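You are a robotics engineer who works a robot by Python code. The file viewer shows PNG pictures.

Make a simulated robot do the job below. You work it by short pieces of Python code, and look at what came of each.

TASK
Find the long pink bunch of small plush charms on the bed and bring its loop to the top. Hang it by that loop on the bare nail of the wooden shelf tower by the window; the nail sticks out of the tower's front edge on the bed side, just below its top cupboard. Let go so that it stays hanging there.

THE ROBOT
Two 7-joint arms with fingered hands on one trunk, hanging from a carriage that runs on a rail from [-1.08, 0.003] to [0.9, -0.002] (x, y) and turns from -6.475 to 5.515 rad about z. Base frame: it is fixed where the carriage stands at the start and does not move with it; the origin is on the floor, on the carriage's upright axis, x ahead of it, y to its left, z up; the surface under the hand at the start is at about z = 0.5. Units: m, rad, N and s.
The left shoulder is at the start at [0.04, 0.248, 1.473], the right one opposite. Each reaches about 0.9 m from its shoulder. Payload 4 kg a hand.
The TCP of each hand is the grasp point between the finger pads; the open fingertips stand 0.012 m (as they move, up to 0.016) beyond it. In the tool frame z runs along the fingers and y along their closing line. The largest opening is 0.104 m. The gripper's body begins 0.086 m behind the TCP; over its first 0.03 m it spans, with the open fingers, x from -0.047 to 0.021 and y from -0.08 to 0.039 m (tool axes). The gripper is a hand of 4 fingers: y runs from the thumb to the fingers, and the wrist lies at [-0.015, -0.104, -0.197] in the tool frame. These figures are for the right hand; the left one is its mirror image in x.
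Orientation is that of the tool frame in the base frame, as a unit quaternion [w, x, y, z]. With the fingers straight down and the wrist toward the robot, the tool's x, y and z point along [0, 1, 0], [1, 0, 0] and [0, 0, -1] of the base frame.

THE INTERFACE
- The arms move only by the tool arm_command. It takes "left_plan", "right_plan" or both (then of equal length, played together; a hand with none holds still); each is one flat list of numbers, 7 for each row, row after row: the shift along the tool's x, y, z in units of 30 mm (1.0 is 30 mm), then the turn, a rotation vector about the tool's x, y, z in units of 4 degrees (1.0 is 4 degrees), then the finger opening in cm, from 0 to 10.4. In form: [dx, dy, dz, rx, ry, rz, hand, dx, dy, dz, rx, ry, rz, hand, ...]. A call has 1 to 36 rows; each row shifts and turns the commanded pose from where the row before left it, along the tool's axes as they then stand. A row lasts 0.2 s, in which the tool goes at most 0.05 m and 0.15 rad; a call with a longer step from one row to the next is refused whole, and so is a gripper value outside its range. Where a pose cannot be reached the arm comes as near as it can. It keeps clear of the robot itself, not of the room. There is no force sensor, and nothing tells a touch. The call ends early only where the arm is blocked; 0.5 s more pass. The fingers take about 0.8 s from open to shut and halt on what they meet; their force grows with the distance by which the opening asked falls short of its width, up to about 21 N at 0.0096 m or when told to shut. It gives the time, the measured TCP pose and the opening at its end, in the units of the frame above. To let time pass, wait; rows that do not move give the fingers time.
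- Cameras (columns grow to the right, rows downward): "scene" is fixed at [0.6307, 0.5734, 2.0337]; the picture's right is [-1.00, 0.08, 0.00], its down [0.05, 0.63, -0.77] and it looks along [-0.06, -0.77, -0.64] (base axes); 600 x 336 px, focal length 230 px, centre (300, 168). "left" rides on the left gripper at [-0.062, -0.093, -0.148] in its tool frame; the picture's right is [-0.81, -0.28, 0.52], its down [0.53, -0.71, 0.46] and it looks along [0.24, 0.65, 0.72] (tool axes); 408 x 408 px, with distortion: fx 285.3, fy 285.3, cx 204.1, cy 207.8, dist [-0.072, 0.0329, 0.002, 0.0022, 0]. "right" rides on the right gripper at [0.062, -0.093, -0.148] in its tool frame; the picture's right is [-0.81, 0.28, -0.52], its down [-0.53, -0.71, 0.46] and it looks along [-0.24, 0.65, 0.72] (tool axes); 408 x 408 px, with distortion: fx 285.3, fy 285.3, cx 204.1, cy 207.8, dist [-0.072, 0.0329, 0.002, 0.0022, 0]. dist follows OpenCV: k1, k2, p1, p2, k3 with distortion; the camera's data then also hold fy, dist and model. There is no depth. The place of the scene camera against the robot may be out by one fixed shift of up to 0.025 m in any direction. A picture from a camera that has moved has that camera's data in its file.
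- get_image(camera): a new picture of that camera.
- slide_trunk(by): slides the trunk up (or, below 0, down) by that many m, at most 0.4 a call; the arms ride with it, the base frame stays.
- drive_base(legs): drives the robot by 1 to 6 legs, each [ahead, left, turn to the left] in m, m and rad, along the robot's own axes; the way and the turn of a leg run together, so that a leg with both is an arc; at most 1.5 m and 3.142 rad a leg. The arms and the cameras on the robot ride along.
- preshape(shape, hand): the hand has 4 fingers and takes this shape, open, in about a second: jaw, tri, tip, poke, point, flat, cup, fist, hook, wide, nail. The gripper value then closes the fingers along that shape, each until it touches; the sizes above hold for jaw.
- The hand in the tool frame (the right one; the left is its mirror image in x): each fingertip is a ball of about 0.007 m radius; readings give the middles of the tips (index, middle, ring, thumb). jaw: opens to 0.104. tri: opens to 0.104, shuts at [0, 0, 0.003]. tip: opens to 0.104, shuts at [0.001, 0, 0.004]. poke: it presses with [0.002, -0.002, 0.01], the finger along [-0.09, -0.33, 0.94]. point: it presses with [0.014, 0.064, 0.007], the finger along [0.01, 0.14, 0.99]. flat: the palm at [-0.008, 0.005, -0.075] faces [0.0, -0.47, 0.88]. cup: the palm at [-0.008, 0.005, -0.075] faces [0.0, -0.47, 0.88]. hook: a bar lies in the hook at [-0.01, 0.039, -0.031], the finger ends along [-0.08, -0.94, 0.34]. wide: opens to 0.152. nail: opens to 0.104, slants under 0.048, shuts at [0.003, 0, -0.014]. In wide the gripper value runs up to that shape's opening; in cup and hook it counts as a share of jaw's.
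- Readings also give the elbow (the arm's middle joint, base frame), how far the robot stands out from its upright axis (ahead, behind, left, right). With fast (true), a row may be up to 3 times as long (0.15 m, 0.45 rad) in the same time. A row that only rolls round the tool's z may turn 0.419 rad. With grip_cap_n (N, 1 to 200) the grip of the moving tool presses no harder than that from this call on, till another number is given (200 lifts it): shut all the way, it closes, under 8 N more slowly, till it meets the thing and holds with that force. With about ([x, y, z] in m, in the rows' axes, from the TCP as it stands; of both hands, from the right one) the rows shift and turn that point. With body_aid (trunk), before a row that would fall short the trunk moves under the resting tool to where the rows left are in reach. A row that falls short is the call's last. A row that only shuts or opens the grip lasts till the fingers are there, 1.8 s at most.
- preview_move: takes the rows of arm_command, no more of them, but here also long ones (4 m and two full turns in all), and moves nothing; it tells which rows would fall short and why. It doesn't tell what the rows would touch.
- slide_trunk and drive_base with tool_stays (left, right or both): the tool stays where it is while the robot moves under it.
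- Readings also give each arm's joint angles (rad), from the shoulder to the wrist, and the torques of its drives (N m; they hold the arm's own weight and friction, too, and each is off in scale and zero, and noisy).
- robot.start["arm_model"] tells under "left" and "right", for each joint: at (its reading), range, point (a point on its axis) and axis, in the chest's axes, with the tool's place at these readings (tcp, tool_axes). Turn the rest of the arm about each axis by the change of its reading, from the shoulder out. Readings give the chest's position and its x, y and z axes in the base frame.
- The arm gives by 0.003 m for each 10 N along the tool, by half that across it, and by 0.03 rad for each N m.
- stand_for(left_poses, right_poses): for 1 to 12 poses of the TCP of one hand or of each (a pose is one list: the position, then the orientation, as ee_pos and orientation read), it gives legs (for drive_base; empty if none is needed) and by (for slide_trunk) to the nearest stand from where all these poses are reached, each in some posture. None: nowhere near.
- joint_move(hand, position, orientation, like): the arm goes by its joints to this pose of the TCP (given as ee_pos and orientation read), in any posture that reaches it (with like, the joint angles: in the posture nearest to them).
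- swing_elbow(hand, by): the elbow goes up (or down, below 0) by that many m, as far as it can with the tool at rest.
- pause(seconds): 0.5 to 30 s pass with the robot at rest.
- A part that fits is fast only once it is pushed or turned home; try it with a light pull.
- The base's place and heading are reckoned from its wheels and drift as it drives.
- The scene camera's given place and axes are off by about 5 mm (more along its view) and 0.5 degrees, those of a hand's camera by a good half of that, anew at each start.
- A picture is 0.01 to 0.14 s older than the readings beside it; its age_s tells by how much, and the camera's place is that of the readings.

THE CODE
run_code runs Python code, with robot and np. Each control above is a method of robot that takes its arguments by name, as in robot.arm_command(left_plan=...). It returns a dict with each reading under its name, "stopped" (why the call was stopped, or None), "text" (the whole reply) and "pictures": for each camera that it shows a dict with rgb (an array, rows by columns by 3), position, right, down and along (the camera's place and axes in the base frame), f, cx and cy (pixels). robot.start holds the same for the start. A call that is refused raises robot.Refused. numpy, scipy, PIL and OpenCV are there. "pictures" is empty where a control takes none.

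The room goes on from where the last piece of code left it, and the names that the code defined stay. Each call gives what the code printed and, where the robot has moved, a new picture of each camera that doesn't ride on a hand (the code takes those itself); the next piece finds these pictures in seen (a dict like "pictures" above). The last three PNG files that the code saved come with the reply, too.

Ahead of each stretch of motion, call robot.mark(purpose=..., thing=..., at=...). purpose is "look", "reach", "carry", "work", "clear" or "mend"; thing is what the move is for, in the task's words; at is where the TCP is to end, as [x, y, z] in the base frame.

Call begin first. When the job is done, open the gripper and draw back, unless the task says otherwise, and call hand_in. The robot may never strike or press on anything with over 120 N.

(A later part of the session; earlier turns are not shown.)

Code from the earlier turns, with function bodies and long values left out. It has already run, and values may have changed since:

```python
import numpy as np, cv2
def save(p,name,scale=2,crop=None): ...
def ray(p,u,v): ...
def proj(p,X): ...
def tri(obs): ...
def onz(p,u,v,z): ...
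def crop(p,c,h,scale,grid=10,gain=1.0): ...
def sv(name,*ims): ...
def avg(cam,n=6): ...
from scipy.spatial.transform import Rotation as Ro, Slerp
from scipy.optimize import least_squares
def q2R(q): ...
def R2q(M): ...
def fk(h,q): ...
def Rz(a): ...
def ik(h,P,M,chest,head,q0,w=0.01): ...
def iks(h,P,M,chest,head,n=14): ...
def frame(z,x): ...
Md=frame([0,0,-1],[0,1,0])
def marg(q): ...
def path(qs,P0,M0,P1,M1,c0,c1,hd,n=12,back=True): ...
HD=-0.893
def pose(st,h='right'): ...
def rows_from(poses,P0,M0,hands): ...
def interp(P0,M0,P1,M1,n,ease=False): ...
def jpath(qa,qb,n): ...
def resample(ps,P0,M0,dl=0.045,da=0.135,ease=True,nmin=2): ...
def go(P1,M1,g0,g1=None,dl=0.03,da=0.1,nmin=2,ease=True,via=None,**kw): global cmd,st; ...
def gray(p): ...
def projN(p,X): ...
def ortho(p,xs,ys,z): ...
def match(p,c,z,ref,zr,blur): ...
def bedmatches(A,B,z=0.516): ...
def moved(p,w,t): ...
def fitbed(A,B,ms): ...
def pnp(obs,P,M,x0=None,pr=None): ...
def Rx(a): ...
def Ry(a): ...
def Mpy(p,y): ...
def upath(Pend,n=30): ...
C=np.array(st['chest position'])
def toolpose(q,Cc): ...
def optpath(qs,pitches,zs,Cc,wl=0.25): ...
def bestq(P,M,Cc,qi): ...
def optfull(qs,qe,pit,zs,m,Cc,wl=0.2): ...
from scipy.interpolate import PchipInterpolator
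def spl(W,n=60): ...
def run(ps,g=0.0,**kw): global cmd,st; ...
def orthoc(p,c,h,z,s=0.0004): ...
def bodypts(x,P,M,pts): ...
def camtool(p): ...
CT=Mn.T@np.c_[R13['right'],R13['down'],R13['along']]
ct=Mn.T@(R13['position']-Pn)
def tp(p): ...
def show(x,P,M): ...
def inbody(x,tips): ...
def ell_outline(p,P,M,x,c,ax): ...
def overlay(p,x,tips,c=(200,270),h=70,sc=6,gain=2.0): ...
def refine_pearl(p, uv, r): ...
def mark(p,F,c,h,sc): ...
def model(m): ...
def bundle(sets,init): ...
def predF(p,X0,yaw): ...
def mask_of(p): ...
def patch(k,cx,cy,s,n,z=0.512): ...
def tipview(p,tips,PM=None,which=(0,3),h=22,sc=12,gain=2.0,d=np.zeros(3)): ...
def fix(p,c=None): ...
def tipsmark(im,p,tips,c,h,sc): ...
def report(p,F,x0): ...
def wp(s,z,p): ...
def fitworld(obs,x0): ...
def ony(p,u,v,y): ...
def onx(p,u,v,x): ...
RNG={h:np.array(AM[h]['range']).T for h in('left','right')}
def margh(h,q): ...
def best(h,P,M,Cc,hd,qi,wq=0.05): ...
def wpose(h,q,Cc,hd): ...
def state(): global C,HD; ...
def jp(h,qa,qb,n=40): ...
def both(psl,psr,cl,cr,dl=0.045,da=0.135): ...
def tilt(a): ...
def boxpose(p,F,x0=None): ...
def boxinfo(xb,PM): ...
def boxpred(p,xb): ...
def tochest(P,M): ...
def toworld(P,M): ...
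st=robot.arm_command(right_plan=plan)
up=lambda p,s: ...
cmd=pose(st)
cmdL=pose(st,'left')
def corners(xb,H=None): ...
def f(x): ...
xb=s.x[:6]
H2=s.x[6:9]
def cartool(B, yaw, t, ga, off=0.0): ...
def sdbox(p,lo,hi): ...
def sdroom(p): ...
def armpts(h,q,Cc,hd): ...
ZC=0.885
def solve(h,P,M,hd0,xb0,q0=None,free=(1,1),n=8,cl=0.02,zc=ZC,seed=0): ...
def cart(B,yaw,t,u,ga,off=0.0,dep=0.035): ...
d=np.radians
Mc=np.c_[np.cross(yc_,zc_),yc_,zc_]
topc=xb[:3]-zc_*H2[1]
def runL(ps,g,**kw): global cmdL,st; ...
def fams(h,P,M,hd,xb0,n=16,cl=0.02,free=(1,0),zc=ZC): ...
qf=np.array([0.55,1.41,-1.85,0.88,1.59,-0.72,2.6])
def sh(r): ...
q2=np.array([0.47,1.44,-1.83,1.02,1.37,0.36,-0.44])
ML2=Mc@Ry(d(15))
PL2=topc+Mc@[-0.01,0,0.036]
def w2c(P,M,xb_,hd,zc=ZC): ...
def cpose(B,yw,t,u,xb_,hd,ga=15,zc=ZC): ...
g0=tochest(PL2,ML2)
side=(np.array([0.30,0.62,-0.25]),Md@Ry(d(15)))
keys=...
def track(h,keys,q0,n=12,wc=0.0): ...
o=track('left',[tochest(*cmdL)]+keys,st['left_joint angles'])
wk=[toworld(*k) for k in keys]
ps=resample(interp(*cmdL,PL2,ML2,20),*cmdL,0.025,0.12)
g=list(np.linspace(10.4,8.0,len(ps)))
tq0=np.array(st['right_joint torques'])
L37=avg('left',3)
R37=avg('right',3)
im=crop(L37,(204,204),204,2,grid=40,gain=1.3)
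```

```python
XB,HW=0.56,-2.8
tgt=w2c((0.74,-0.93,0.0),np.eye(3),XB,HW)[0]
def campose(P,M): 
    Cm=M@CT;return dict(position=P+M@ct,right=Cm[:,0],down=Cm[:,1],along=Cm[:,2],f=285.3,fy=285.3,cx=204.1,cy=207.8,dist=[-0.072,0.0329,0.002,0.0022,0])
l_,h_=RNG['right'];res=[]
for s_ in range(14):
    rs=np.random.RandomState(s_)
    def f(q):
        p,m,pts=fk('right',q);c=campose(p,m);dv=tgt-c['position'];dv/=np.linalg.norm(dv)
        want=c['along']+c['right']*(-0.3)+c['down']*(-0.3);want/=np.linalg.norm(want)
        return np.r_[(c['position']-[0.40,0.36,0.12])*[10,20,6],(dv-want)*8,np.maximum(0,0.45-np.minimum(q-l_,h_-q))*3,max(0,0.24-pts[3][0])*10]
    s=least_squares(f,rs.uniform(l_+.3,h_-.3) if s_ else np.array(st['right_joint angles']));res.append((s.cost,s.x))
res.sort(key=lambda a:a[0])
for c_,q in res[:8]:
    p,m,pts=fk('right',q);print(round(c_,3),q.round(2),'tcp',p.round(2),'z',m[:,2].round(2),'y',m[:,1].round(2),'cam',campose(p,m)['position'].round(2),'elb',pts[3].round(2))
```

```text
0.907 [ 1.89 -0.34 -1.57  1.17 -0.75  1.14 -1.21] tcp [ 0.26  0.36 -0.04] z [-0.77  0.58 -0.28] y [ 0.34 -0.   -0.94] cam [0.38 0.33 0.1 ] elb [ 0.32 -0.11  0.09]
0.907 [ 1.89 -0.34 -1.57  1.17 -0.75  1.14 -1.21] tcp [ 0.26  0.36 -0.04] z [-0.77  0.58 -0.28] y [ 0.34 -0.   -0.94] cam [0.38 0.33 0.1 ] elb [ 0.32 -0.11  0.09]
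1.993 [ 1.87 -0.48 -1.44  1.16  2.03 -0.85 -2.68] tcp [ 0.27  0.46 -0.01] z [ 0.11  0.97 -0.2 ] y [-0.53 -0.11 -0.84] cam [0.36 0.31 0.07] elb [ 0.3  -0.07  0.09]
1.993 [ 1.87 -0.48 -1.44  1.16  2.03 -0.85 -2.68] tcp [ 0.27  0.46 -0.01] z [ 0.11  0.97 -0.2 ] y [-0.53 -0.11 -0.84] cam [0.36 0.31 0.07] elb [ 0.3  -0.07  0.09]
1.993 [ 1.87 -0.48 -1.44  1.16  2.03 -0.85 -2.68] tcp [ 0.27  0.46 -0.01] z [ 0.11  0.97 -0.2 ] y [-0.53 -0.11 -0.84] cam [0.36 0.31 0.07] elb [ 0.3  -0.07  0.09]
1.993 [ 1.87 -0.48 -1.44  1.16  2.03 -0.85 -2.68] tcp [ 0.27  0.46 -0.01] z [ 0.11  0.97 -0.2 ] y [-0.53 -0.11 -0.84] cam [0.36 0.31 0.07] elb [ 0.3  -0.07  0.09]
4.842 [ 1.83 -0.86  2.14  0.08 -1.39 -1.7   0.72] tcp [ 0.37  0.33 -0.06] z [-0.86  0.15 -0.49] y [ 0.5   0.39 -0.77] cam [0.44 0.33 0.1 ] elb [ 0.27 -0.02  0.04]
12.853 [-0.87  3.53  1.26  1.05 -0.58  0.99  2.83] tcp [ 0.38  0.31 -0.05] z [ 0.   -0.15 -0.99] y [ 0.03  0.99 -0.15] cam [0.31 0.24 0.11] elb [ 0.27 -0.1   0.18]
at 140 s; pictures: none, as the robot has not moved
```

```python
res=[];qc=np.array(st['right_joint angles'])
for px in[(80,100),(80,200),(80,290),(200,80),(300,75)]:
  for s_ in range(4):
    rs=np.random.RandomState(s_)
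    def f(q):
        p,m,pts=fk('right',q);c=campose(p,m);dv=tgt-c['position'];dv/=np.linalg.norm(dv)
        want=c['along']+c['right']*(px[0]-204)/280+c['down']*(px[1]-208)/280;want/=np.linalg.norm(want)
        return np.r_[(c['position']-[0.42,0.33,0.14])*[6,12,4],(dv-want)*10,np.maximum(0,np.array([.4,.2,.4,.4,.4,.4,.4])-np.minimum(q-l_,h_-q))*8,max(0,0.36-p[0])*15,0.1*(q-qc)]
    s=least_squares(f,rs.uniform(l_+.3,h_-.3) if s_ else qc);res.append((s.cost,s.x,px))
res.sort(key=lambda a:a[0]);last=None
for c_,q,px in res[:14]:
    if last is not None and np.abs(q-last).max()<0.05: continue
    last=q;p,m,pts=fk('right',q);print(round(c_,2),px,q.round(2),'tcp',p.round(2),'z',m[:,2].round(2),'y',m[:,1].round(2),'cam',campose(p,m)['position'].round(2),projN(campose(p,m),tgt[None]).round())
```

```text
0.18 (80, 290) [ 1.88 -0.23 -1.56  1.26 -1.39  1.1  -1.31] tcp [ 0.39  0.33 -0.06] z [-0.46  0.56 -0.69] y [ 0.85  0.05 -0.52] cam [0.4  0.29 0.12] [[ 80. 290.]]
0.2 (80, 200) [ 1.86 -0.23 -1.56  1.19 -1.09  1.23 -1.52] tcp [ 0.35  0.31 -0.07] z [-0.68  0.43 -0.59] y [ 0.69  0.11 -0.72] cam [0.41 0.29 0.11] [[ 80. 201.]]
0.34 (80, 290) [ 1.84 -0.23 -1.53  1.25  1.7  -1.08  1.74] tcp [ 0.4   0.33 -0.07] z [-0.46  0.55 -0.7 ] y [ 0.87  0.12 -0.48] cam [0.4  0.29 0.11] [[ 80. 290.]]
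0.35 (300, 75) [ 1.82 -0.24 -1.56  1.24 -0.51  0.48 -1.09] tcp [0.35 0.42 0.07] z [-0.38  0.86  0.33] y [ 0.07  0.39 -0.92] cam [0.45 0.28 0.12] [[300.  76.]]
0.37 (80, 200) [ 1.84 -0.23 -1.54  1.2   2.01 -1.23  1.58] tcp [ 0.36  0.31 -0.07] z [-0.68  0.41 -0.61] y [ 0.7   0.15 -0.69] cam [0.4  0.29 0.11] [[ 80. 201.]]
0.38 (80, 100) [ 1.8  -0.24 -1.56  1.06 -0.89  1.46 -1.88] tcp [ 0.34  0.26 -0.07] z [-0.86  0.17 -0.48] y [ 0.5   0.25 -0.83] cam [0.43 0.27 0.09] [[ 80. 103.]]
0.39 (200, 80) [ 1.83 -0.23 -1.56  1.17 -0.53  0.83 -0.93] tcp [0.34 0.39 0.03] z [-0.45  0.88  0.14] y [-0.07  0.13 -0.99] cam [0.47 0.28 0.1 ] [[201.  81.]]
at 140 s; pictures: none, as the robot has not moved
```

```python
robot.mark(purpose="mend",thing="leave the carton in the left hand and turn to the fallen bunch of plush charms",at=[0.52,-0.45,1.15])
P,M=cmd
ps=[(P,M)]*2+resample(interp(P,M,P-M[:,2]*0.085,M@Rz(0.0),10),P,M,0.03,0.1)
pv=robot.preview_move(right_plan=rows_from(ps,P,M,8.5));print(pv['text'][:300])
if pv['text'].startswith('every'):
    run(ps,[7.0]+[9.0]*(len(ps)-1))
    print(st['right_joint torques'],st['left_joint torques'],st['left_width'])
    L38=avg('left',3);sv('a.png',crop(L37,(204,204),204,2,grid=40,gain=1.3),crop(L38,(204,204),204,2,grid=40,gain=1.3))
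```

```text
every row is in reach
right fingertips at the last pose, as now bent (base frame): [[0.838, 0.057, 1.035], [0.837, 0.057, 1.018], [0.838, 0.053, 1.001], [0.772, 0.035, 1.029]]
stopped None rows 7 pos [0.8058 0.0438 1.0291] err [0.0018 0.0022 0.0016] [ 0.13 -0.1  -0.  ] w 0.091 q [-0.206, 0.089, 0.079, 1.878, -1.539, 0.972, -3.007] [[0.0066, 0.0527, 0.0044], [-0.011, 0.0526, 0.004], [-0.0285, 0.0534, 0.0003], [0.0007, -0.0529, 0.0031]]
[5.89, 0.8, 0.64, 7.09, 0.88, -0.18, -0.06] [18.09, 0.8, 10.86, -2.4, -1.08, -0.12, 0.17] 0.051
at 143 s; pictures: scene, a.png
```

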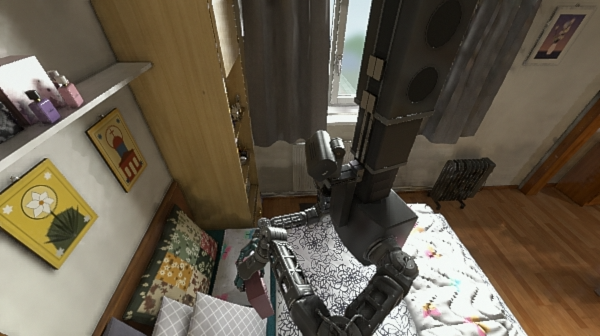

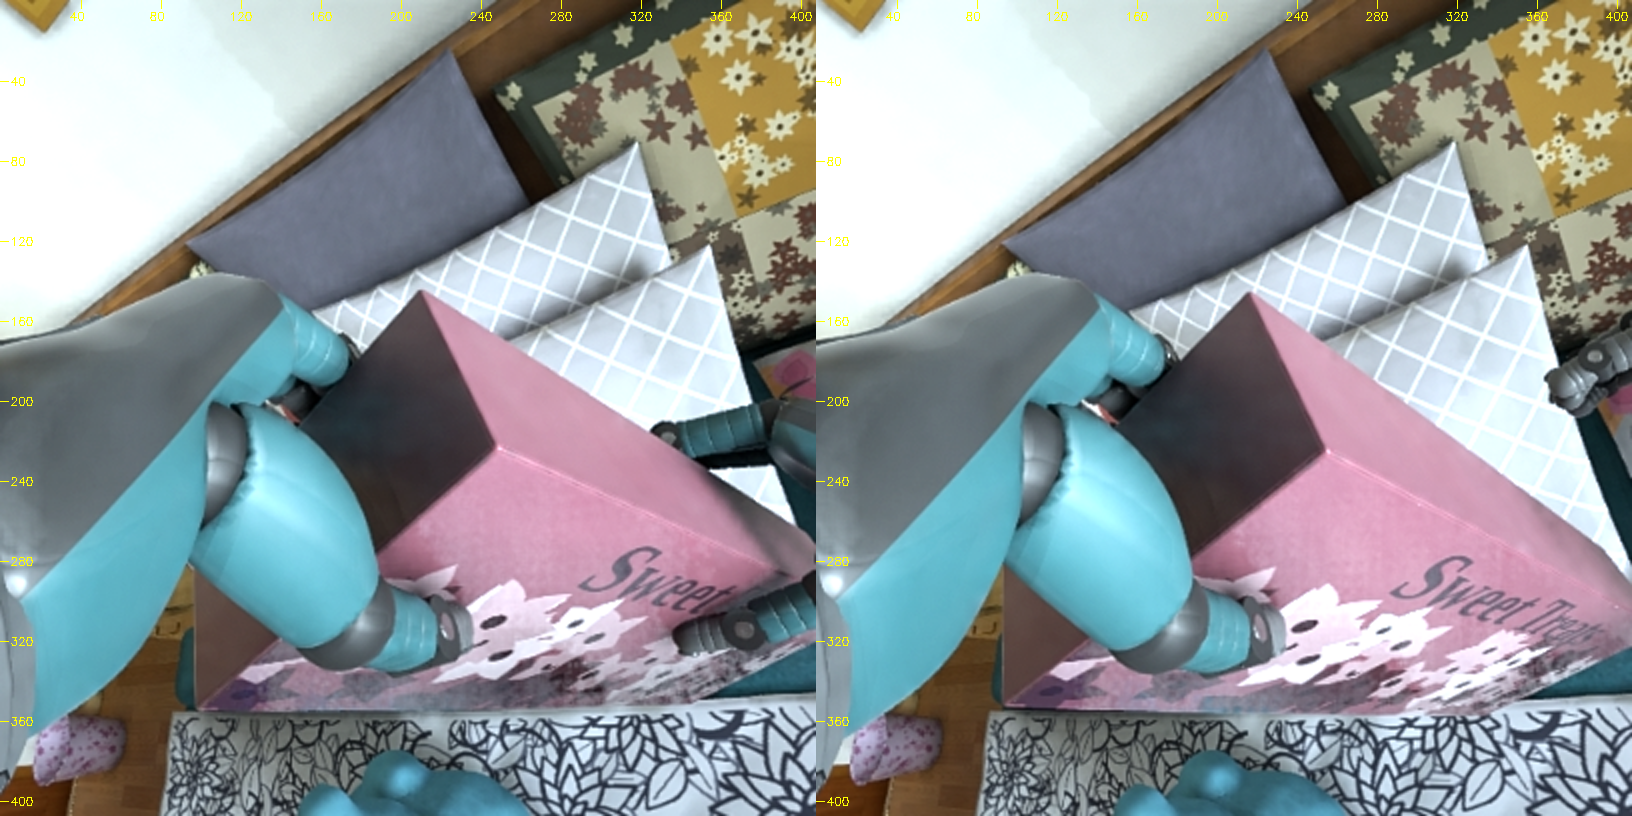

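```python
XB,HW=0.52,-2.6
cL=tochest(*cmdL);cR=tochest(*cmd)
x_,y_,h_0=st['robot x, y, heading']
dx=XB-x_
st=robot.drive_base(legs=[[0,0,HW-h_0],[dx*np.cos(HW),-dx*np.sin(HW),0]])
state();print(st['stopped'],st['robot x, y, heading'],C,HD,st['left_width'],st['stands out'])
cmd=pose(st);cmdL=pose(st,'left')
S39=avg('scene',3);L39=avg('left',3);R39=avg('right',3)
sv('a.png',crop(S39,(340,200),136,4,grid=20,gain=2.0));sv('b.png',crop(L39,(204,204),204,2,grid=40,gain=1.3),crop(R39,(204,204),204,2,grid=40,gain=1.3))
```

```text
None [0.523, -0.0014, -2.599] [ 0.5199 -0.0015  1.3283] -2.5976746253188687 0.0507 [0.54, 0.094, 0.432, 0.356]
at 152 s; pictures: scene, a.png, b.png
```

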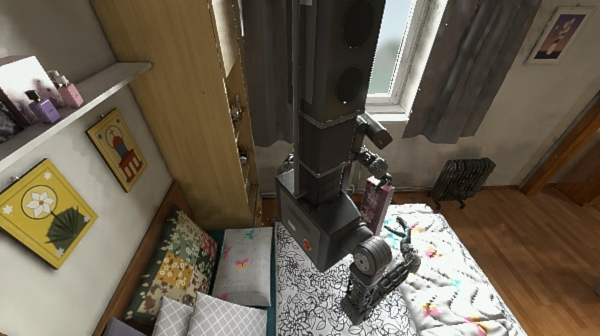

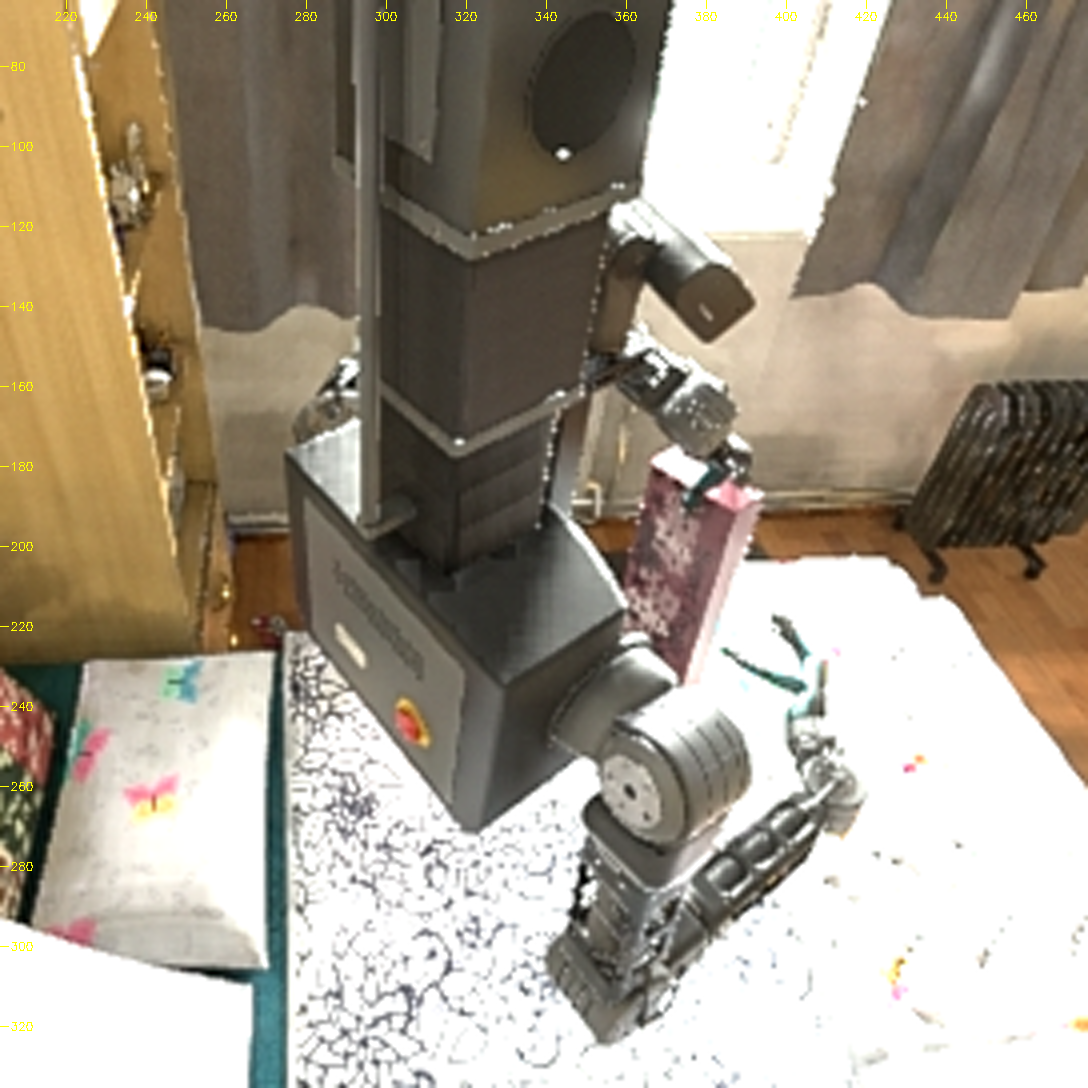

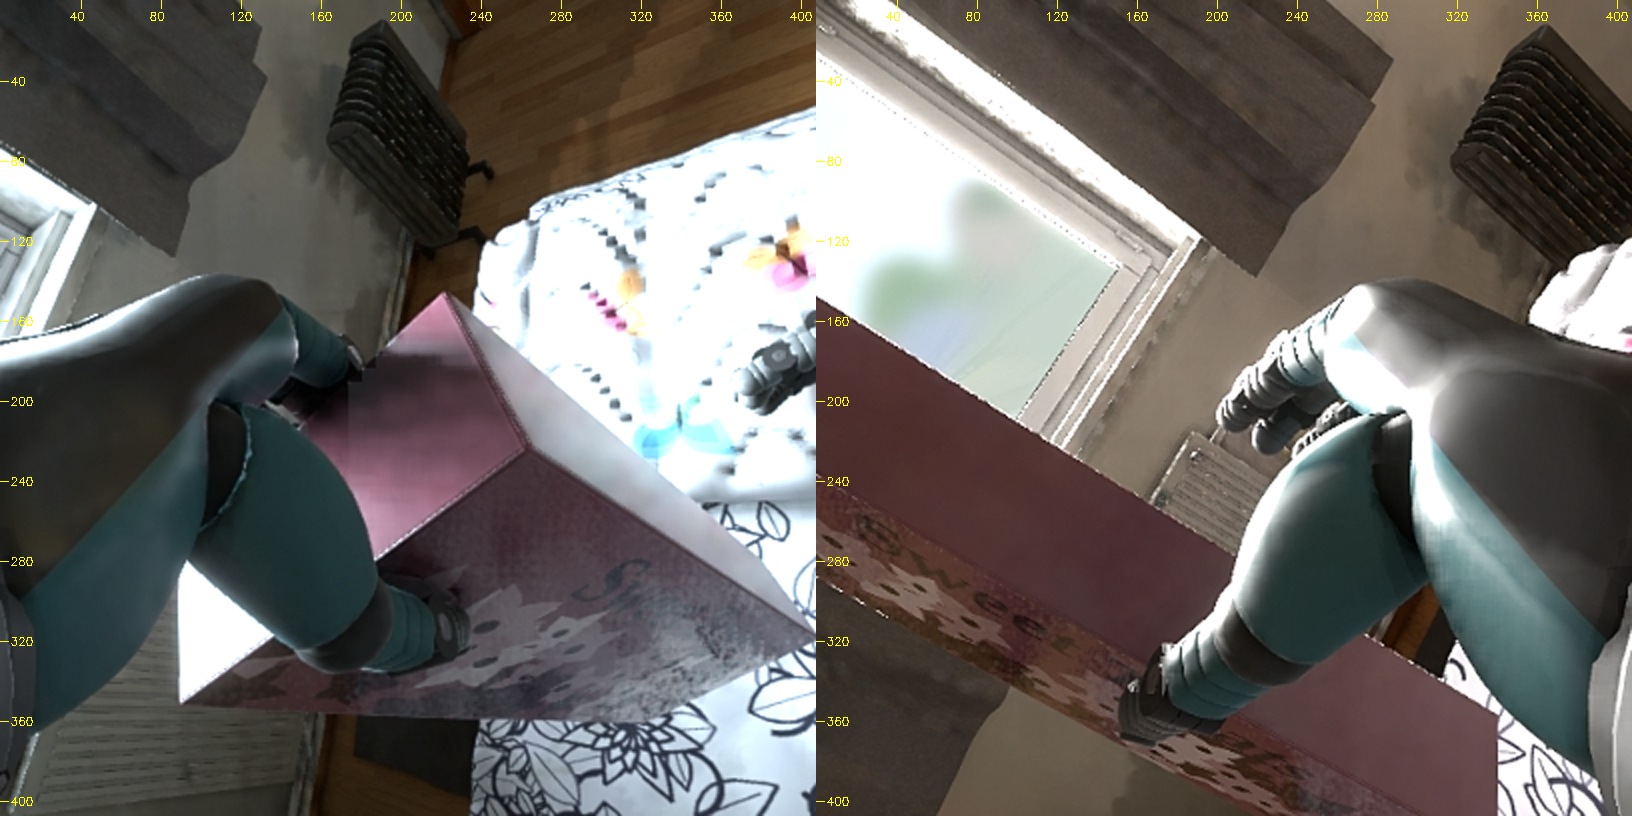

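```python
def cfit(p,F,PM,x0=None,pr=True):
    # carton in left tool frame: x=[pinch depth, lateral off, ga, rx, rz, y]
    P,M=PM
    def mk(x):
        Mc=M@Ry(-x[2])@Rx(x[3])@Rz(x[4]);top=P-Mc@[x[1],x[5],x[0]]
        return top,Mc
    def pts(x,K):
        top,Mc=mk(x);return np.array([top+Mc@[-k[2]*H2[2],k[0]*H2[0],(1-k[1])*H2[1]] for k in K])
    def f(x): return np.r_[(projN(p,pts(x,F))-np.array(list(F.values()))).ravel(),x[5]*300,x[3]*5,x[4]*5]
    s=least_squares(f,[0.036,-0.01,d(15),0,0,0] if x0 is None else x0)
    if pr: print('depth %.4f off %.4f ga %.1f rx %.1f rz %.1f y %.4f'%(s.x[0],s.x[1],*np.degrees(s.x[2:5]),s.x[5]),'res',s.fun[:-3].round(1))
    return s.x
def cworld(x,PM):
    P,M=PM;Mc=M@Ry(-x[2])@Rx(x[3])@Rz(x[4]);top=P-Mc@[x[1],x[5],x[0]]
    return {k:top+Mc@[-k[2]*H2[2],k[0]*H2[0],(1-k[1])*H2[1]] for k in [(a,b,c) for a in(-1,1) for b in(-1,1) for c in(-1,1)]},Mc
xc38=cfit(L38,{(1,1,1):(218,145.5),(-1,1,1):(255.5,225.5),(-1,1,-1):(94,353),(-1,-1,-1):(336.5,356)},(np.array([0.7724,0.1674,1.1686]),ML2))
xc=cfit(L39,{(1,1,1):(222.5,146.5),(-1,1,1):(263.5,224),(-1,1,-1):(90,351),(-1,-1,-1):(321,360)},cmdL)
K,Mc=cworld(xc,cmdL);print(tochest(np.zeros(3),Mc)[1].round(3))
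# trunk back face: x_chest=-0.09
for uv in[(276,177),(329,234),(321,271),(280,221)]:
    o,v=ray(S39,*uv);oc=Rz(-HD)@(o-C);vc=Rz(-HD)@v;t=(-0.09-oc[0])/vc[0];print(uv,(oc+t*vc).round(3))
print(st['left_fingertips'])
```

```text
depth 0.0370 off -0.0087 ga 13.2 rx 1.5 rz 0.8 y -0.0014 res [-1.  -0.3  0.6  0.4  0.3 -0.3 -0.   0.4]
depth 0.0360 off -0.0098 ga 10.0 rx 1.3 rz 0.3 y -0.0023 res [-0.2 -0.2  0.2  0.2  0.1 -0.   0.   0.1]
[[-0.019  0.998 -0.062]
 [ 0.997  0.014 -0.072]
 [-0.071 -0.063 -0.995]]
(276, 177) [-0.09  0.14  0.13]
(329, 234) [-0.09  -0.161  0.123]
(321, 271) [-0.09  -0.146 -0.125]
(280, 221) [-0.09   0.139 -0.133]
[[-0.0064, 0.0355, 0.0039], [0.0114, 0.0347, 0.0031], [0.028, 0.0356, 0.0007], [-0.0002, -0.0336, 0.004]]
at 152 s; pictures: none, as the robot has not moved
```

```python
def HM(yw,t,h):
    y=np.array([np.cos(d(yw)),np.sin(d(yw)),0]);z=np.array([0,0,-1.]);return np.c_[np.cross(y,z),y,z]@Rx(d(t))@Ry(d(h))
dz=C[2]-0.88
kL=[cmdL,toworld([0.47,0.30,-0.16],Md@Ry(d(8))),(np.array([0.42,-0.74,1.06]),HM(195,5,22)),(np.array([0.60,-0.88,0.45+dz]),HM(180,10,40))]
def smooth(keys,n=60):
    Ps=np.array([k[0] for k in keys]);Rs=Ro.from_matrix([k[1] for k in keys])
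    s=np.r_[0,np.cumsum(np.linalg.norm(np.diff(Ps,axis=0),axis=1)+0.1*(Rs[:-1].inv()*Rs[1:]).magnitude())]
    u=np.linspace(0,s[-1],n+1)[1:];f=PchipInterpolator(s,Ps);sl=Slerp(s,Rs)
    return [(f(x),sl(min(x,s[-1])).as_matrix()) for x in u]
psL=resample(smooth(kL),*cmdL,0.042,0.12)
qo=np.array([1.88,-0.23,-1.56,1.26,-1.39,1.1,-1.31])
pj=jp('right',st['right_joint angles'],qo)
psR=resample(pj,*cmd,0.042,0.12)
print(len(psL),len(psR))
n=min(36,max(len(psL),len(psR)+6))
psR=[cmd]*(n-len(psR))+psR;psL=psL+[psL[-1]]*(n-len(psL))
print(robot.preview_move(left_plan=rows_from(psL,*cmdL,4.0),right_plan=rows_from(psR,*cmd,9.0))['text'][:600])
oL=track('left',[tochest(*cmdL)]+[tochest(*k) for k in psL],st['left_joint angles'],n=1)
oR=track('right',[tochest(*cmd)]+[tochest(*k) for k in psR],st['right_joint angles'],n=1)
for i in range(0,n,3):
    _,_,A,ra=armpts('left',oL[i][0],C,HD);_,_,B_,rb=armpts('right',oR[i][0],C,HD)
    K,_=cworld(xc,psL[i]);cp=np.array([K[(a,1,c)]*(1-t)+K[(a,-1,c)]*t for a in(-1,1) for c in(-1,1) for t in np.linspace(0,1,6)])
    A2=np.r_[A,cp];r2=np.r_[ra,np.zeros(len(cp))];B2=np.r_[B_,[psR[i][0]]];rb2=np.r_[rb,0.06]
    print(i,'arm-arm %.2f'%(np.linalg.norm(A2[:,None]-B2[None],axis=2)-r2[:,None]-rb2[None]).min(),'room %.2f'%(sdroom(A2)-r2).min(),'Rtcp',tochest(*psR[i])[0].round(2),oL[i][0].round(1))
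```

```text
23 24
left hand would fall short: row 23 (row 23: joint 3, 5 at its end (1 is at the shoulder); short by 0.007 m and 0.017 rad; another posture of the arm reaches the last pose; with body_aid the robot looks for a place from which the rows are in reach)
left fingertips at the last pose, as now bent (base frame): [[0.568, -0.877, 0.884], [0.566, -0.889, 0.895], [0.563, -0.9, 0.908], [0.635, -0.881, 0.9]]
right fingertips at the last pose, as now bent (base frame): [[0.324, -0.517, 1.233], [0.32, -0.503, 1.225], [0.313, -0.488, 1.218], [0.396, -0.461, 1.286]]
0 arm-arm 0.03 room 0.25 Rtcp [ 0.46 -0.1  -0.3 ] [ 1.9  0.5 -1.7  2.1  1.2 -1.5  1.6]
3 arm-arm 0.13 room 0.28 Rtcp [ 0.46 -0.1  -0.3 ] [ 1.9  0.9 -1.8  2.2  1.1 -1.5  1.4]
6 arm-arm 0.25 room 0.19 Rtcp [ 0.47 -0.09 -0.29] [ 1.9  1.3 -1.8  2.3  1.1 -1.4  1.1]
9 arm-arm 0.29 room 0.12 Rtcp [ 0.49 -0.01 -0.21] [ 1.9  1.5 -1.9  2.2  1.1 -1.2  0.6]
12 arm-arm 0.27 room 0.09 Rtcp [ 0.49  0.07 -0.13] [ 1.9  1.7 -1.9  2.   1.1 -1.   0.2]
15 arm-arm 0.30 room 0.09 Rtcp [ 0.45  0.16 -0.05] [ 1.8  1.8 -2.   1.8  1.2 -0.7 -0.2]
18 arm-arm 0.28 room 0.09 Rtcp [0.38 0.25 0.  ] [ 1.7  1.8 -2.1  1.6  1.4 -0.4 -0.7]
21 arm-arm 0.20 room 0.09 Rtcp [ 0.33  0.31 -0.01] [ 1.9  1.7 -2.6  1.3  2.6 -0.2 -2. ]
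24 arm-arm 0.19 room 0.09 Rtcp [ 0.33  0.34 -0.04] [ 2.2  1.7 -2.9  1.2  2.6 -0.2 -2.1]
27 arm-arm 0.23 room 0.09 Rtcp [ 0.37  0.34 -0.07] [ 2.2  1.7 -2.9  1.2  2.5 -0.2 -2.1]
at 152 s; pictures: scene
```

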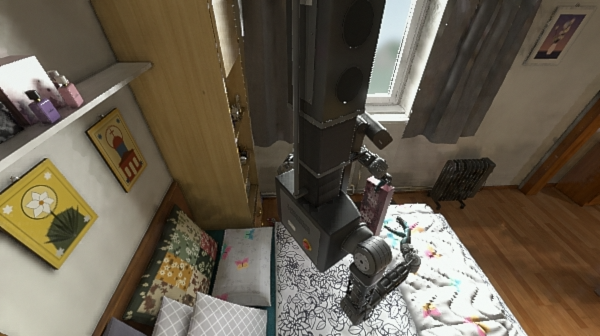

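```python
Ph,Mh=np.array([0.60,-0.88,0.45+dz]),HM(180,10,40)
qh,e=best('left',Ph,Mh,C,HD,[0.5,1.35,-2.0,0.9,1.2,0.6,0.0],wq=0.2);print(qh.round(2),e)
q0=np.array(st['left_joint angles'])
def trk(ps,h='left',q=None,c0=None):
    c0=(cmdL if h=='left' else cmd) if c0 is None else c0
    return track(h,[tochest(*c0)]+[tochest(*k) for k in ps],st[h+'_joint angles'] if q is None else q,n=3)[2::3]
def cpts(PM,x=None):
    K,_=cworld(xc if x is None else x,PM);return np.array([K[(a,1,c)]*(1-t)+K[(a,-1,c)]*t for a in(-1,1) for c in(-1,1) for t in np.linspace(0,1,6)])
psL=resample(jp('left',q0,qh),*cmdL,0.042,0.12)
oL=trk(psL)
for i in list(range(0,len(psL),2))+[len(psL)-1]:
    print(i,psL[i][0].round(2),psL[i][1][:,2].round(2),psL[i][1][:,1].round(2),'clr %.2f'%sdroom(cpts(psL[i])).min(),oL[i][0].round(2),round(oL[i][1],2))
print(robot.preview_move(left_plan=rows_from(psL,*cmdL,4.0))['text'][:300])
```

```text
[ 0.72  1.6  -1.57  1.21  0.24  0.2   0.43] 0.017409242851225543
0 [ 0.12 -0.28  1.16] [ 0.07 -0.03 -1.  ] [-0.85 -0.53 -0.05] clr 0.24 [ 1.84  0.49 -1.74  2.02  1.17 -1.48  1.55] 0.0
2 [ 0.09 -0.33  1.13] [ 0.01  0.06 -1.  ] [-0.86 -0.51 -0.04] clr 0.21 [ 1.76  0.61 -1.76  1.93  1.09 -1.27  1.44] 0.0
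4 [ 0.07 -0.4   1.1 ] [-0.06  0.09 -0.99] [-0.86 -0.51  0.01] clr 0.16 [ 1.68  0.72 -1.8   1.84  1.   -1.06  1.34] 0.0
6 [ 0.07 -0.47  1.06] [-0.11  0.06 -0.99] [-0.86 -0.5   0.07] clr 0.12 [ 1.62  0.82 -1.85  1.76  0.91 -0.89  1.26] 0.0
8 [ 0.09 -0.54  1.02] [-0.14  0.01 -0.99] [-0.86 -0.49  0.12] clr 0.09 [ 1.56  0.92 -1.89  1.69  0.82 -0.73  1.19] 0.0
10 [ 0.13 -0.61  0.98] [-0.14 -0.07 -0.99] [-0.87 -0.47  0.16] clr 0.07 [ 1.51  1.   -1.93  1.63  0.72 -0.6   1.14] 0.0
12 [ 0.18 -0.66  0.95] [-0.13 -0.16 -0.98] [-0.88 -0.43  0.18] clr 0.08 [ 1.46  1.09 -1.97  1.57  0.61 -0.48  1.1 ] 0.0
14 [ 0.23 -0.72  0.92] [-0.1  -0.25 -0.96] [-0.9  -0.38  0.19] clr 0.10 [ 1.4   1.17 -1.99  1.51  0.48 -0.36  1.06] 0.0
16 [ 0.3  -0.76  0.9 ] [-0.05 -0.34 -0.94] [-0.93 -0.32  0.17] clr 0.15 [ 1.34  1.25 -1.99  1.45  0.34 -0.26  1.04] 0.0
18 [ 0.37 -0.8   0.89] [-0.   -0.42 -0.91] [-0.96 -0.25  0.12] clr 0.21 [ 1.25  1.34 -1.95  1.39  0.17 -0.15  1.02] 0.0
20 [ 0.44 -0.83  0.88] [ 0.04 -0.5  -0.86] [-0.98 -0.17  0.05] clr 0.27 [ 1.05  1.43 -1.78  1.33 -0.03 -0.04  1.03] 0.0
22 [ 0.52 -0.86  0.89] [ 0.09 -0.58 -0.81] [-0.99 -0.09 -0.05] clr 0.32 [ 0.52  1.51 -1.28  1.27  0.07  0.07  0.73] 0.01
24 [ 0.59 -0.88  0.9 ] [ 0.13 -0.63 -0.76] [-0.99 -0.02 -0.15] clr 0.23 [ 0.42  1.58 -1.27  1.22  0.27  0.18  0.42] 0.0
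25 [ 0.6  -0.88  0.9 ] [ 0.13 -0.64 -0.75] [-0.98 -0.   -0.17] clr 0.22 [ 0.42  1.6  -1.28  1.21  0.29  0.2   0.39] 0.0
every row is in reach
left fingertips at the last pose, as now bent (base frame): [[0.568, -0.877, 0.884], [0.566, -0.889, 0.896], [0.563, -0.9, 0.908], [0.635, -0.881, 0.901]]
at 152 s; pictures: scene
```

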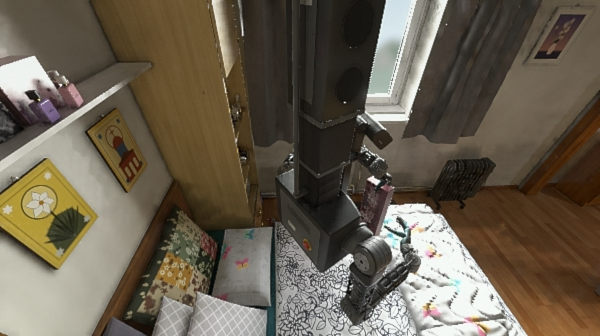

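```python
Ph,Mh=np.array([0.54,-0.90,0.38+dz]),HM(180,10,38)
qh,e=best('left',Ph,Mh,C,HD,[0.6,1.3,-2.0,0.8,1.0,0.6,0.0],wq=0.5);print(qh.round(2),e)
psL=resample(jp('left',q0,qh)[:-1]+[(Ph,Mh)],*cmdL,0.042,0.12)
oL=trk(psL)
print([round(float(sdroom(cpts(k)).min()),2) for k in psL]);print(np.array([o[0] for o in oL[-12::2]]+[oL[-1][0]]).round(2))
psR=resample(pj,*cmd,0.042,0.12)
n=min(36,max(len(psL),len(psR)+8))
psR=[cmd]*(n-len(psR))+psR;psL=psL+[psL[-1]]*(n-len(psL))
oL=trk(psL);oR=trk(psR,'right');mm=[]
for i in range(n):
    _,_,A,ra=armpts('left',oL[i][0],C,HD);_,_,B_,rb=armpts('right',oR[i][0],C,HD);cp=cpts(psL[i])
    A2=np.r_[A,cp];r2=np.r_[ra,np.zeros(len(cp))];B2=np.r_[B_,[psR[i][0]]];rb2=np.r_[rb,0.06]
    mm.append((np.linalg.norm(A2[:,None]-B2[None],axis=2)-r2[:,None]-rb2[None]).min())
print(np.round(mm,2),oR[-1][0].round(2))
pv=robot.preview_move(left_plan=rows_from(psL,*cmdL,4.0),right_plan=rows_from(psR,*cmd,9.0))['text'];print(pv[:200])
```

```text
[ 1.09  1.25 -2.14  0.85  0.64  0.29  0.27] 0.03240060724995535
[0.24, 0.23, 0.2, 0.18, 0.16, 0.14, 0.11, 0.1, 0.08, 0.06, 0.05, 0.05, 0.06, 0.06, 0.07, 0.09, 0.12, 0.15, 0.19, 0.22, 0.25, 0.27, 0.3, 0.32, 0.29, 0.28]
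[[ 1.4   0.96 -2.04  1.28  0.83 -0.36  0.77]
 [ 1.35  1.01 -2.08  1.2   0.77 -0.22  0.71]
 [ 1.28  1.07 -2.1   1.11  0.69 -0.1   0.65]
 [ 1.19  1.14 -2.07  1.03  0.6   0.02  0.57]
 [ 1.1   1.2  -2.03  0.94  0.54  0.15  0.47]
 [ 1.03  1.25 -2.02  0.87  0.51  0.25  0.37]
 [ 1.01  1.26 -2.02  0.85  0.51  0.28  0.35]]
[0.01 0.01 0.03 0.06 0.1  0.14 0.18 0.2  0.2  0.2  0.2  0.2  0.21 0.23
 0.26 0.29 0.29 0.27 0.25 0.22 0.19 0.17 0.15 0.14 0.13 0.13 0.13 0.14
 0.15 0.17 0.19 0.2 ] [ 1.92 -0.23 -1.61  1.26 -1.33  1.06 -1.32]
every row is in reach
left fingertips at the last pose, as now bent (base frame): [[0.508, -0.896, 0.814], [0.506, -0.909, 0.825], [0.503, -0.92, 0.838], [0.575, -0.9, 0.83]]
right fingertips at the l
at 152 s; pictures: scene
```

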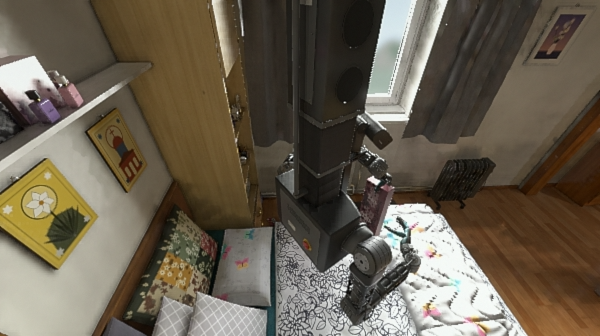

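```python
robot.mark(purpose="mend",thing="bring the carton down beside the fallen bunch of plush charms",at=[0.54,-0.90,0.40])
def run2(psL,psR,gl,gr):
    global st,cmd,cmdL
    st=robot.arm_command(left_plan=rows_from(psL,*cmdL,gl),right_plan=rows_from(psR,*cmd,gr))
    cmdL=(np.array(psL[-1][0]),psL[-1][1]);cmd=(np.array(psR[-1][0]),psR[-1][1]);state()
    for h,c in(('left',cmdL),('right',cmd)):
        P,M=pose(st,h);print(h,'stopped',st['stopped'],P,'err',P-c[0],np.degrees(Ro.from_matrix(M@c[1].T).as_rotvec()).round(1),'w',st[h+'_width'],'q',st[h+'_joint angles'],'elb',st[h+'_elbow'])
run2(psL,psR,4.0,9.0)
L40=avg('left',1);R40=avg('right',3)
sv('b.png',crop(L40,(204,204),204,2,grid=40,gain=1.5),crop(R40,(204,204),204,2,grid=40,gain=1.5))
```

```text
left stopped None [ 0.5436 -0.8973  0.8263] err [ 0.0036  0.0027 -0.002 ] [ 0.5  0.1 -0.1] w 0.0503 q [1.019, 1.246, -2.054, 0.831, 0.539, 0.3, 0.344] elb [0.6817, -0.5451, 1.2524]
right stopped None [ 0.3569 -0.487   1.2615] err [0.0009 0.0005 0.0012] [-0.1 -0.   0.2] w 0.091 q [1.892, -0.227, -1.581, 1.267, -1.372, 1.079, -1.312] elb [0.1572, -0.049, 1.4301]
at 160 s; pictures: scene, b.png
```

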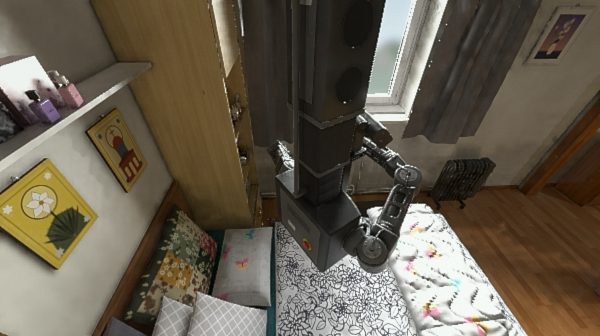

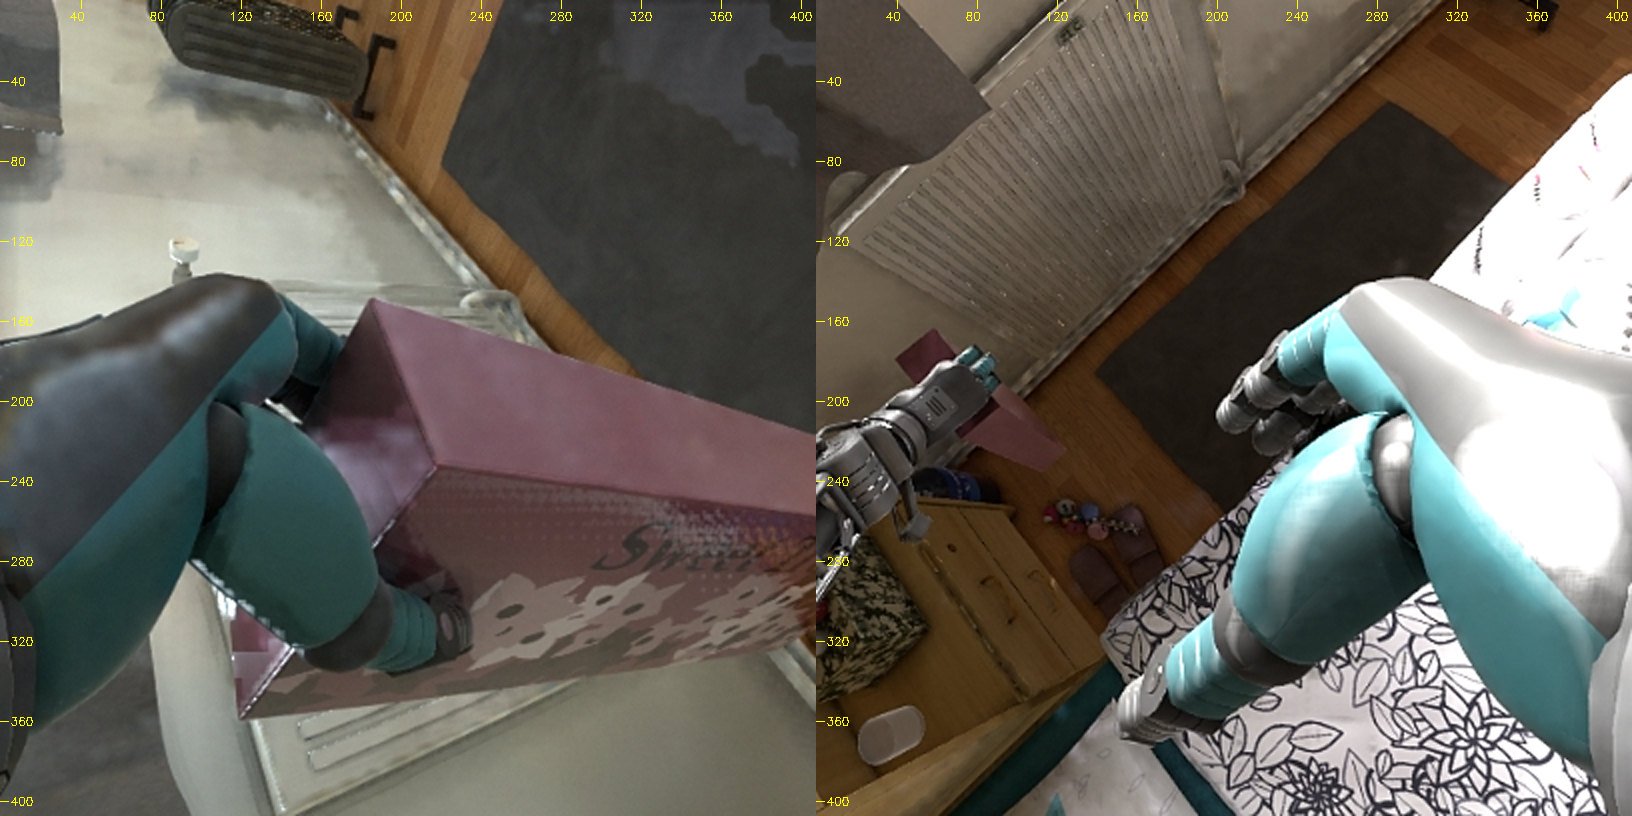

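```python
xc=cfit(L40,{(1,1,1):(186,149),(-1,1,1):(218,232.5),(-1,1,-1):(120.5,359)},pose(st,'left'),xc)
cL=tochest(*cmdL);cR=tochest(*cmd)
st=robot.slide_trunk(by=-0.40);state();cmdL=toworld(*cL);cmd=toworld(*cR)
print(st['stopped'],C,st['trunk travel left (down, up)'],pose(st,'left')[0],cmdL[0],st['left_elbow'])
L41=avg('left',2);R41=avg('right',6)
sv('b.png',crop(L41,(204,204),204,2,grid=40,gain=1.5),crop(R41,(204,204),204,2,grid=40,gain=1.5))
```

```text
depth 0.0367 off -0.0089 ga 28.7 rx 1.1 rz -0.3 y -0.0008 res [ 0. -0. -0.  0.  0.  0.]
None [0.5212 0.0005 0.9291] [-0.051, 0.712] [ 0.5428 -0.8972  0.427 ] [ 0.5416 -0.8975  0.4263] [0.6839, -0.5404, 0.851]
at 165 s; pictures: scene, b.png
```

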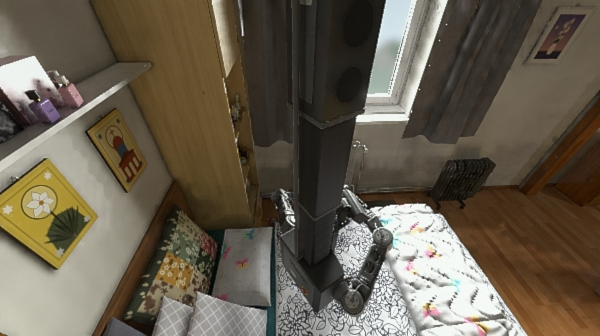

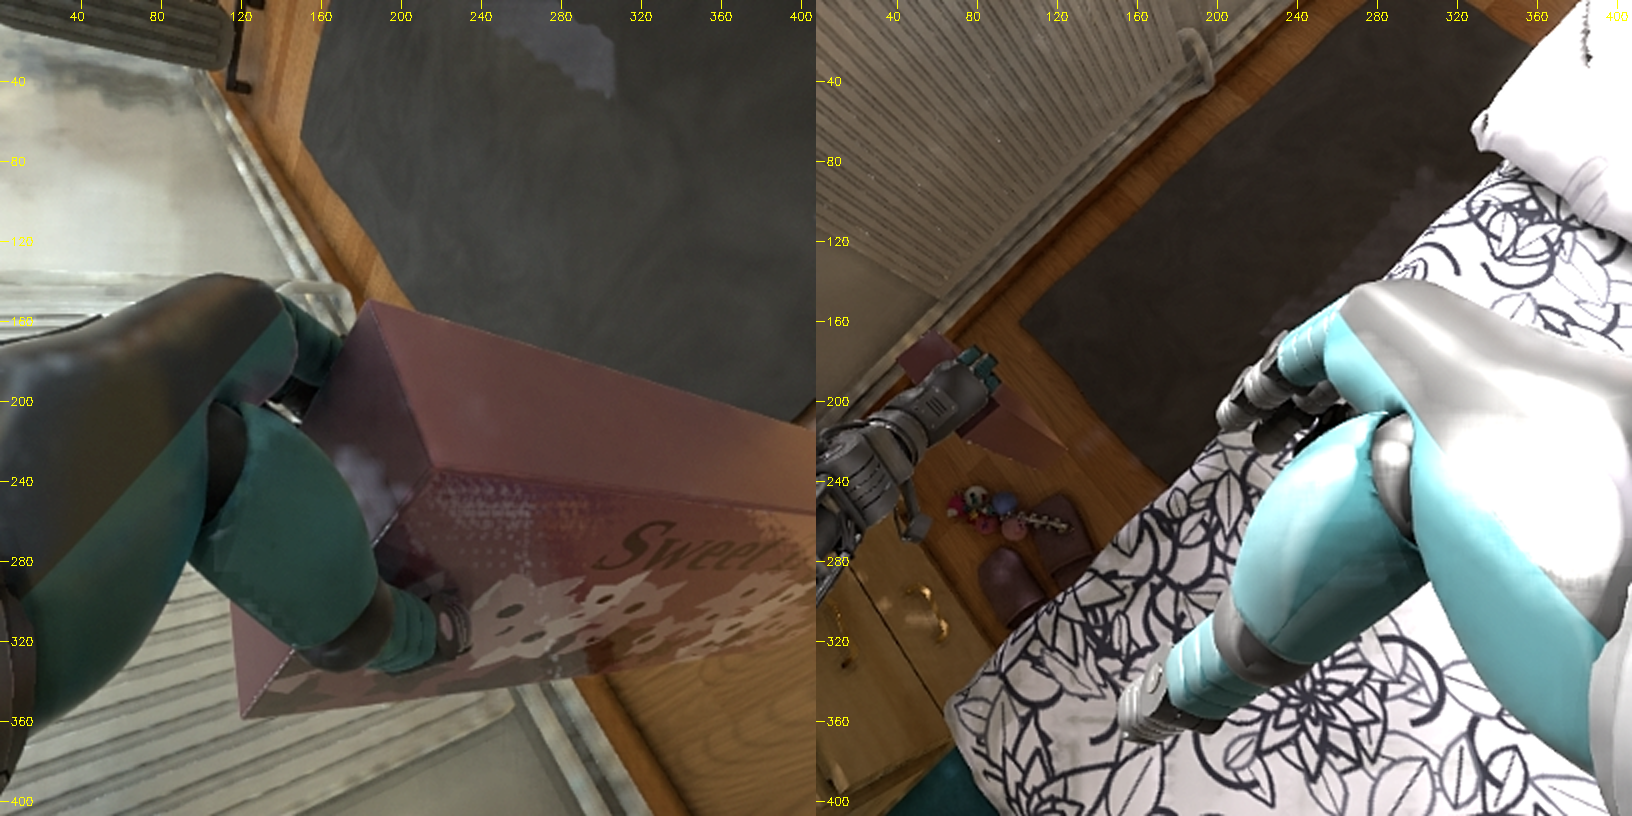

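```python
xc=cfit(L41,{(1,1,1):(185.5,149.7),(-1,1,1):(217,233),(-1,1,-1):(121,359.5)},pose(st,'left'),xc)
Rf=fix(R41);print(Rf['position'])
K,Mc=cworld(xc,pose(st,'left'))
for k,v in K.items(): print(k,v)
F={k:projN(Rf,v[None])[0] for k,v in K.items()}
im=crop(R41,(90,240),80,7,grid=10,gain=2.6)
for k,uv in F.items(): cv2.drawMarker(im,tuple(((uv-(np.array([90,240])-80-0.5))*7).astype(int).tolist()),(0,255,0),cv2.MARKER_CROSS,9,1)
sv('a.png',im)
Rg=dict(Rf);Rg['rgb']=np.clip(Rf['rgb']*1.8,0,255).astype(np.uint8)
sv('b.png',orthoc(Rg,(0.74,-0.94),(0.26,0.2),0.0,s=0.0005))
```

```text
depth 0.0357 off -0.0088 ga 28.9 rx 1.5 rz -0.5 y -0.0003 res [ 0. -0. -0.  0.  0.  0.]
[ 0.3294 -0.4575  1.0399]
(-1, -1, -1) [ 0.6336 -1.0226  0.1206]
(-1, -1, 1) [ 0.6363 -0.8909  0.1003]
(-1, 1, -1) [ 0.5628 -0.966   0.4787]
(-1, 1, 1) [ 0.5654 -0.8343  0.4584]
(1, -1, -1) [ 0.5764 -1.0232  0.1094]
(1, -1, 1) [ 0.579  -0.8915  0.0891]
(1, 1, -1) [ 0.5055 -0.9666  0.4674]
(1, 1, 1) [ 0.5081 -0.8349  0.4471]
at 165 s; pictures: a.png, b.png
```

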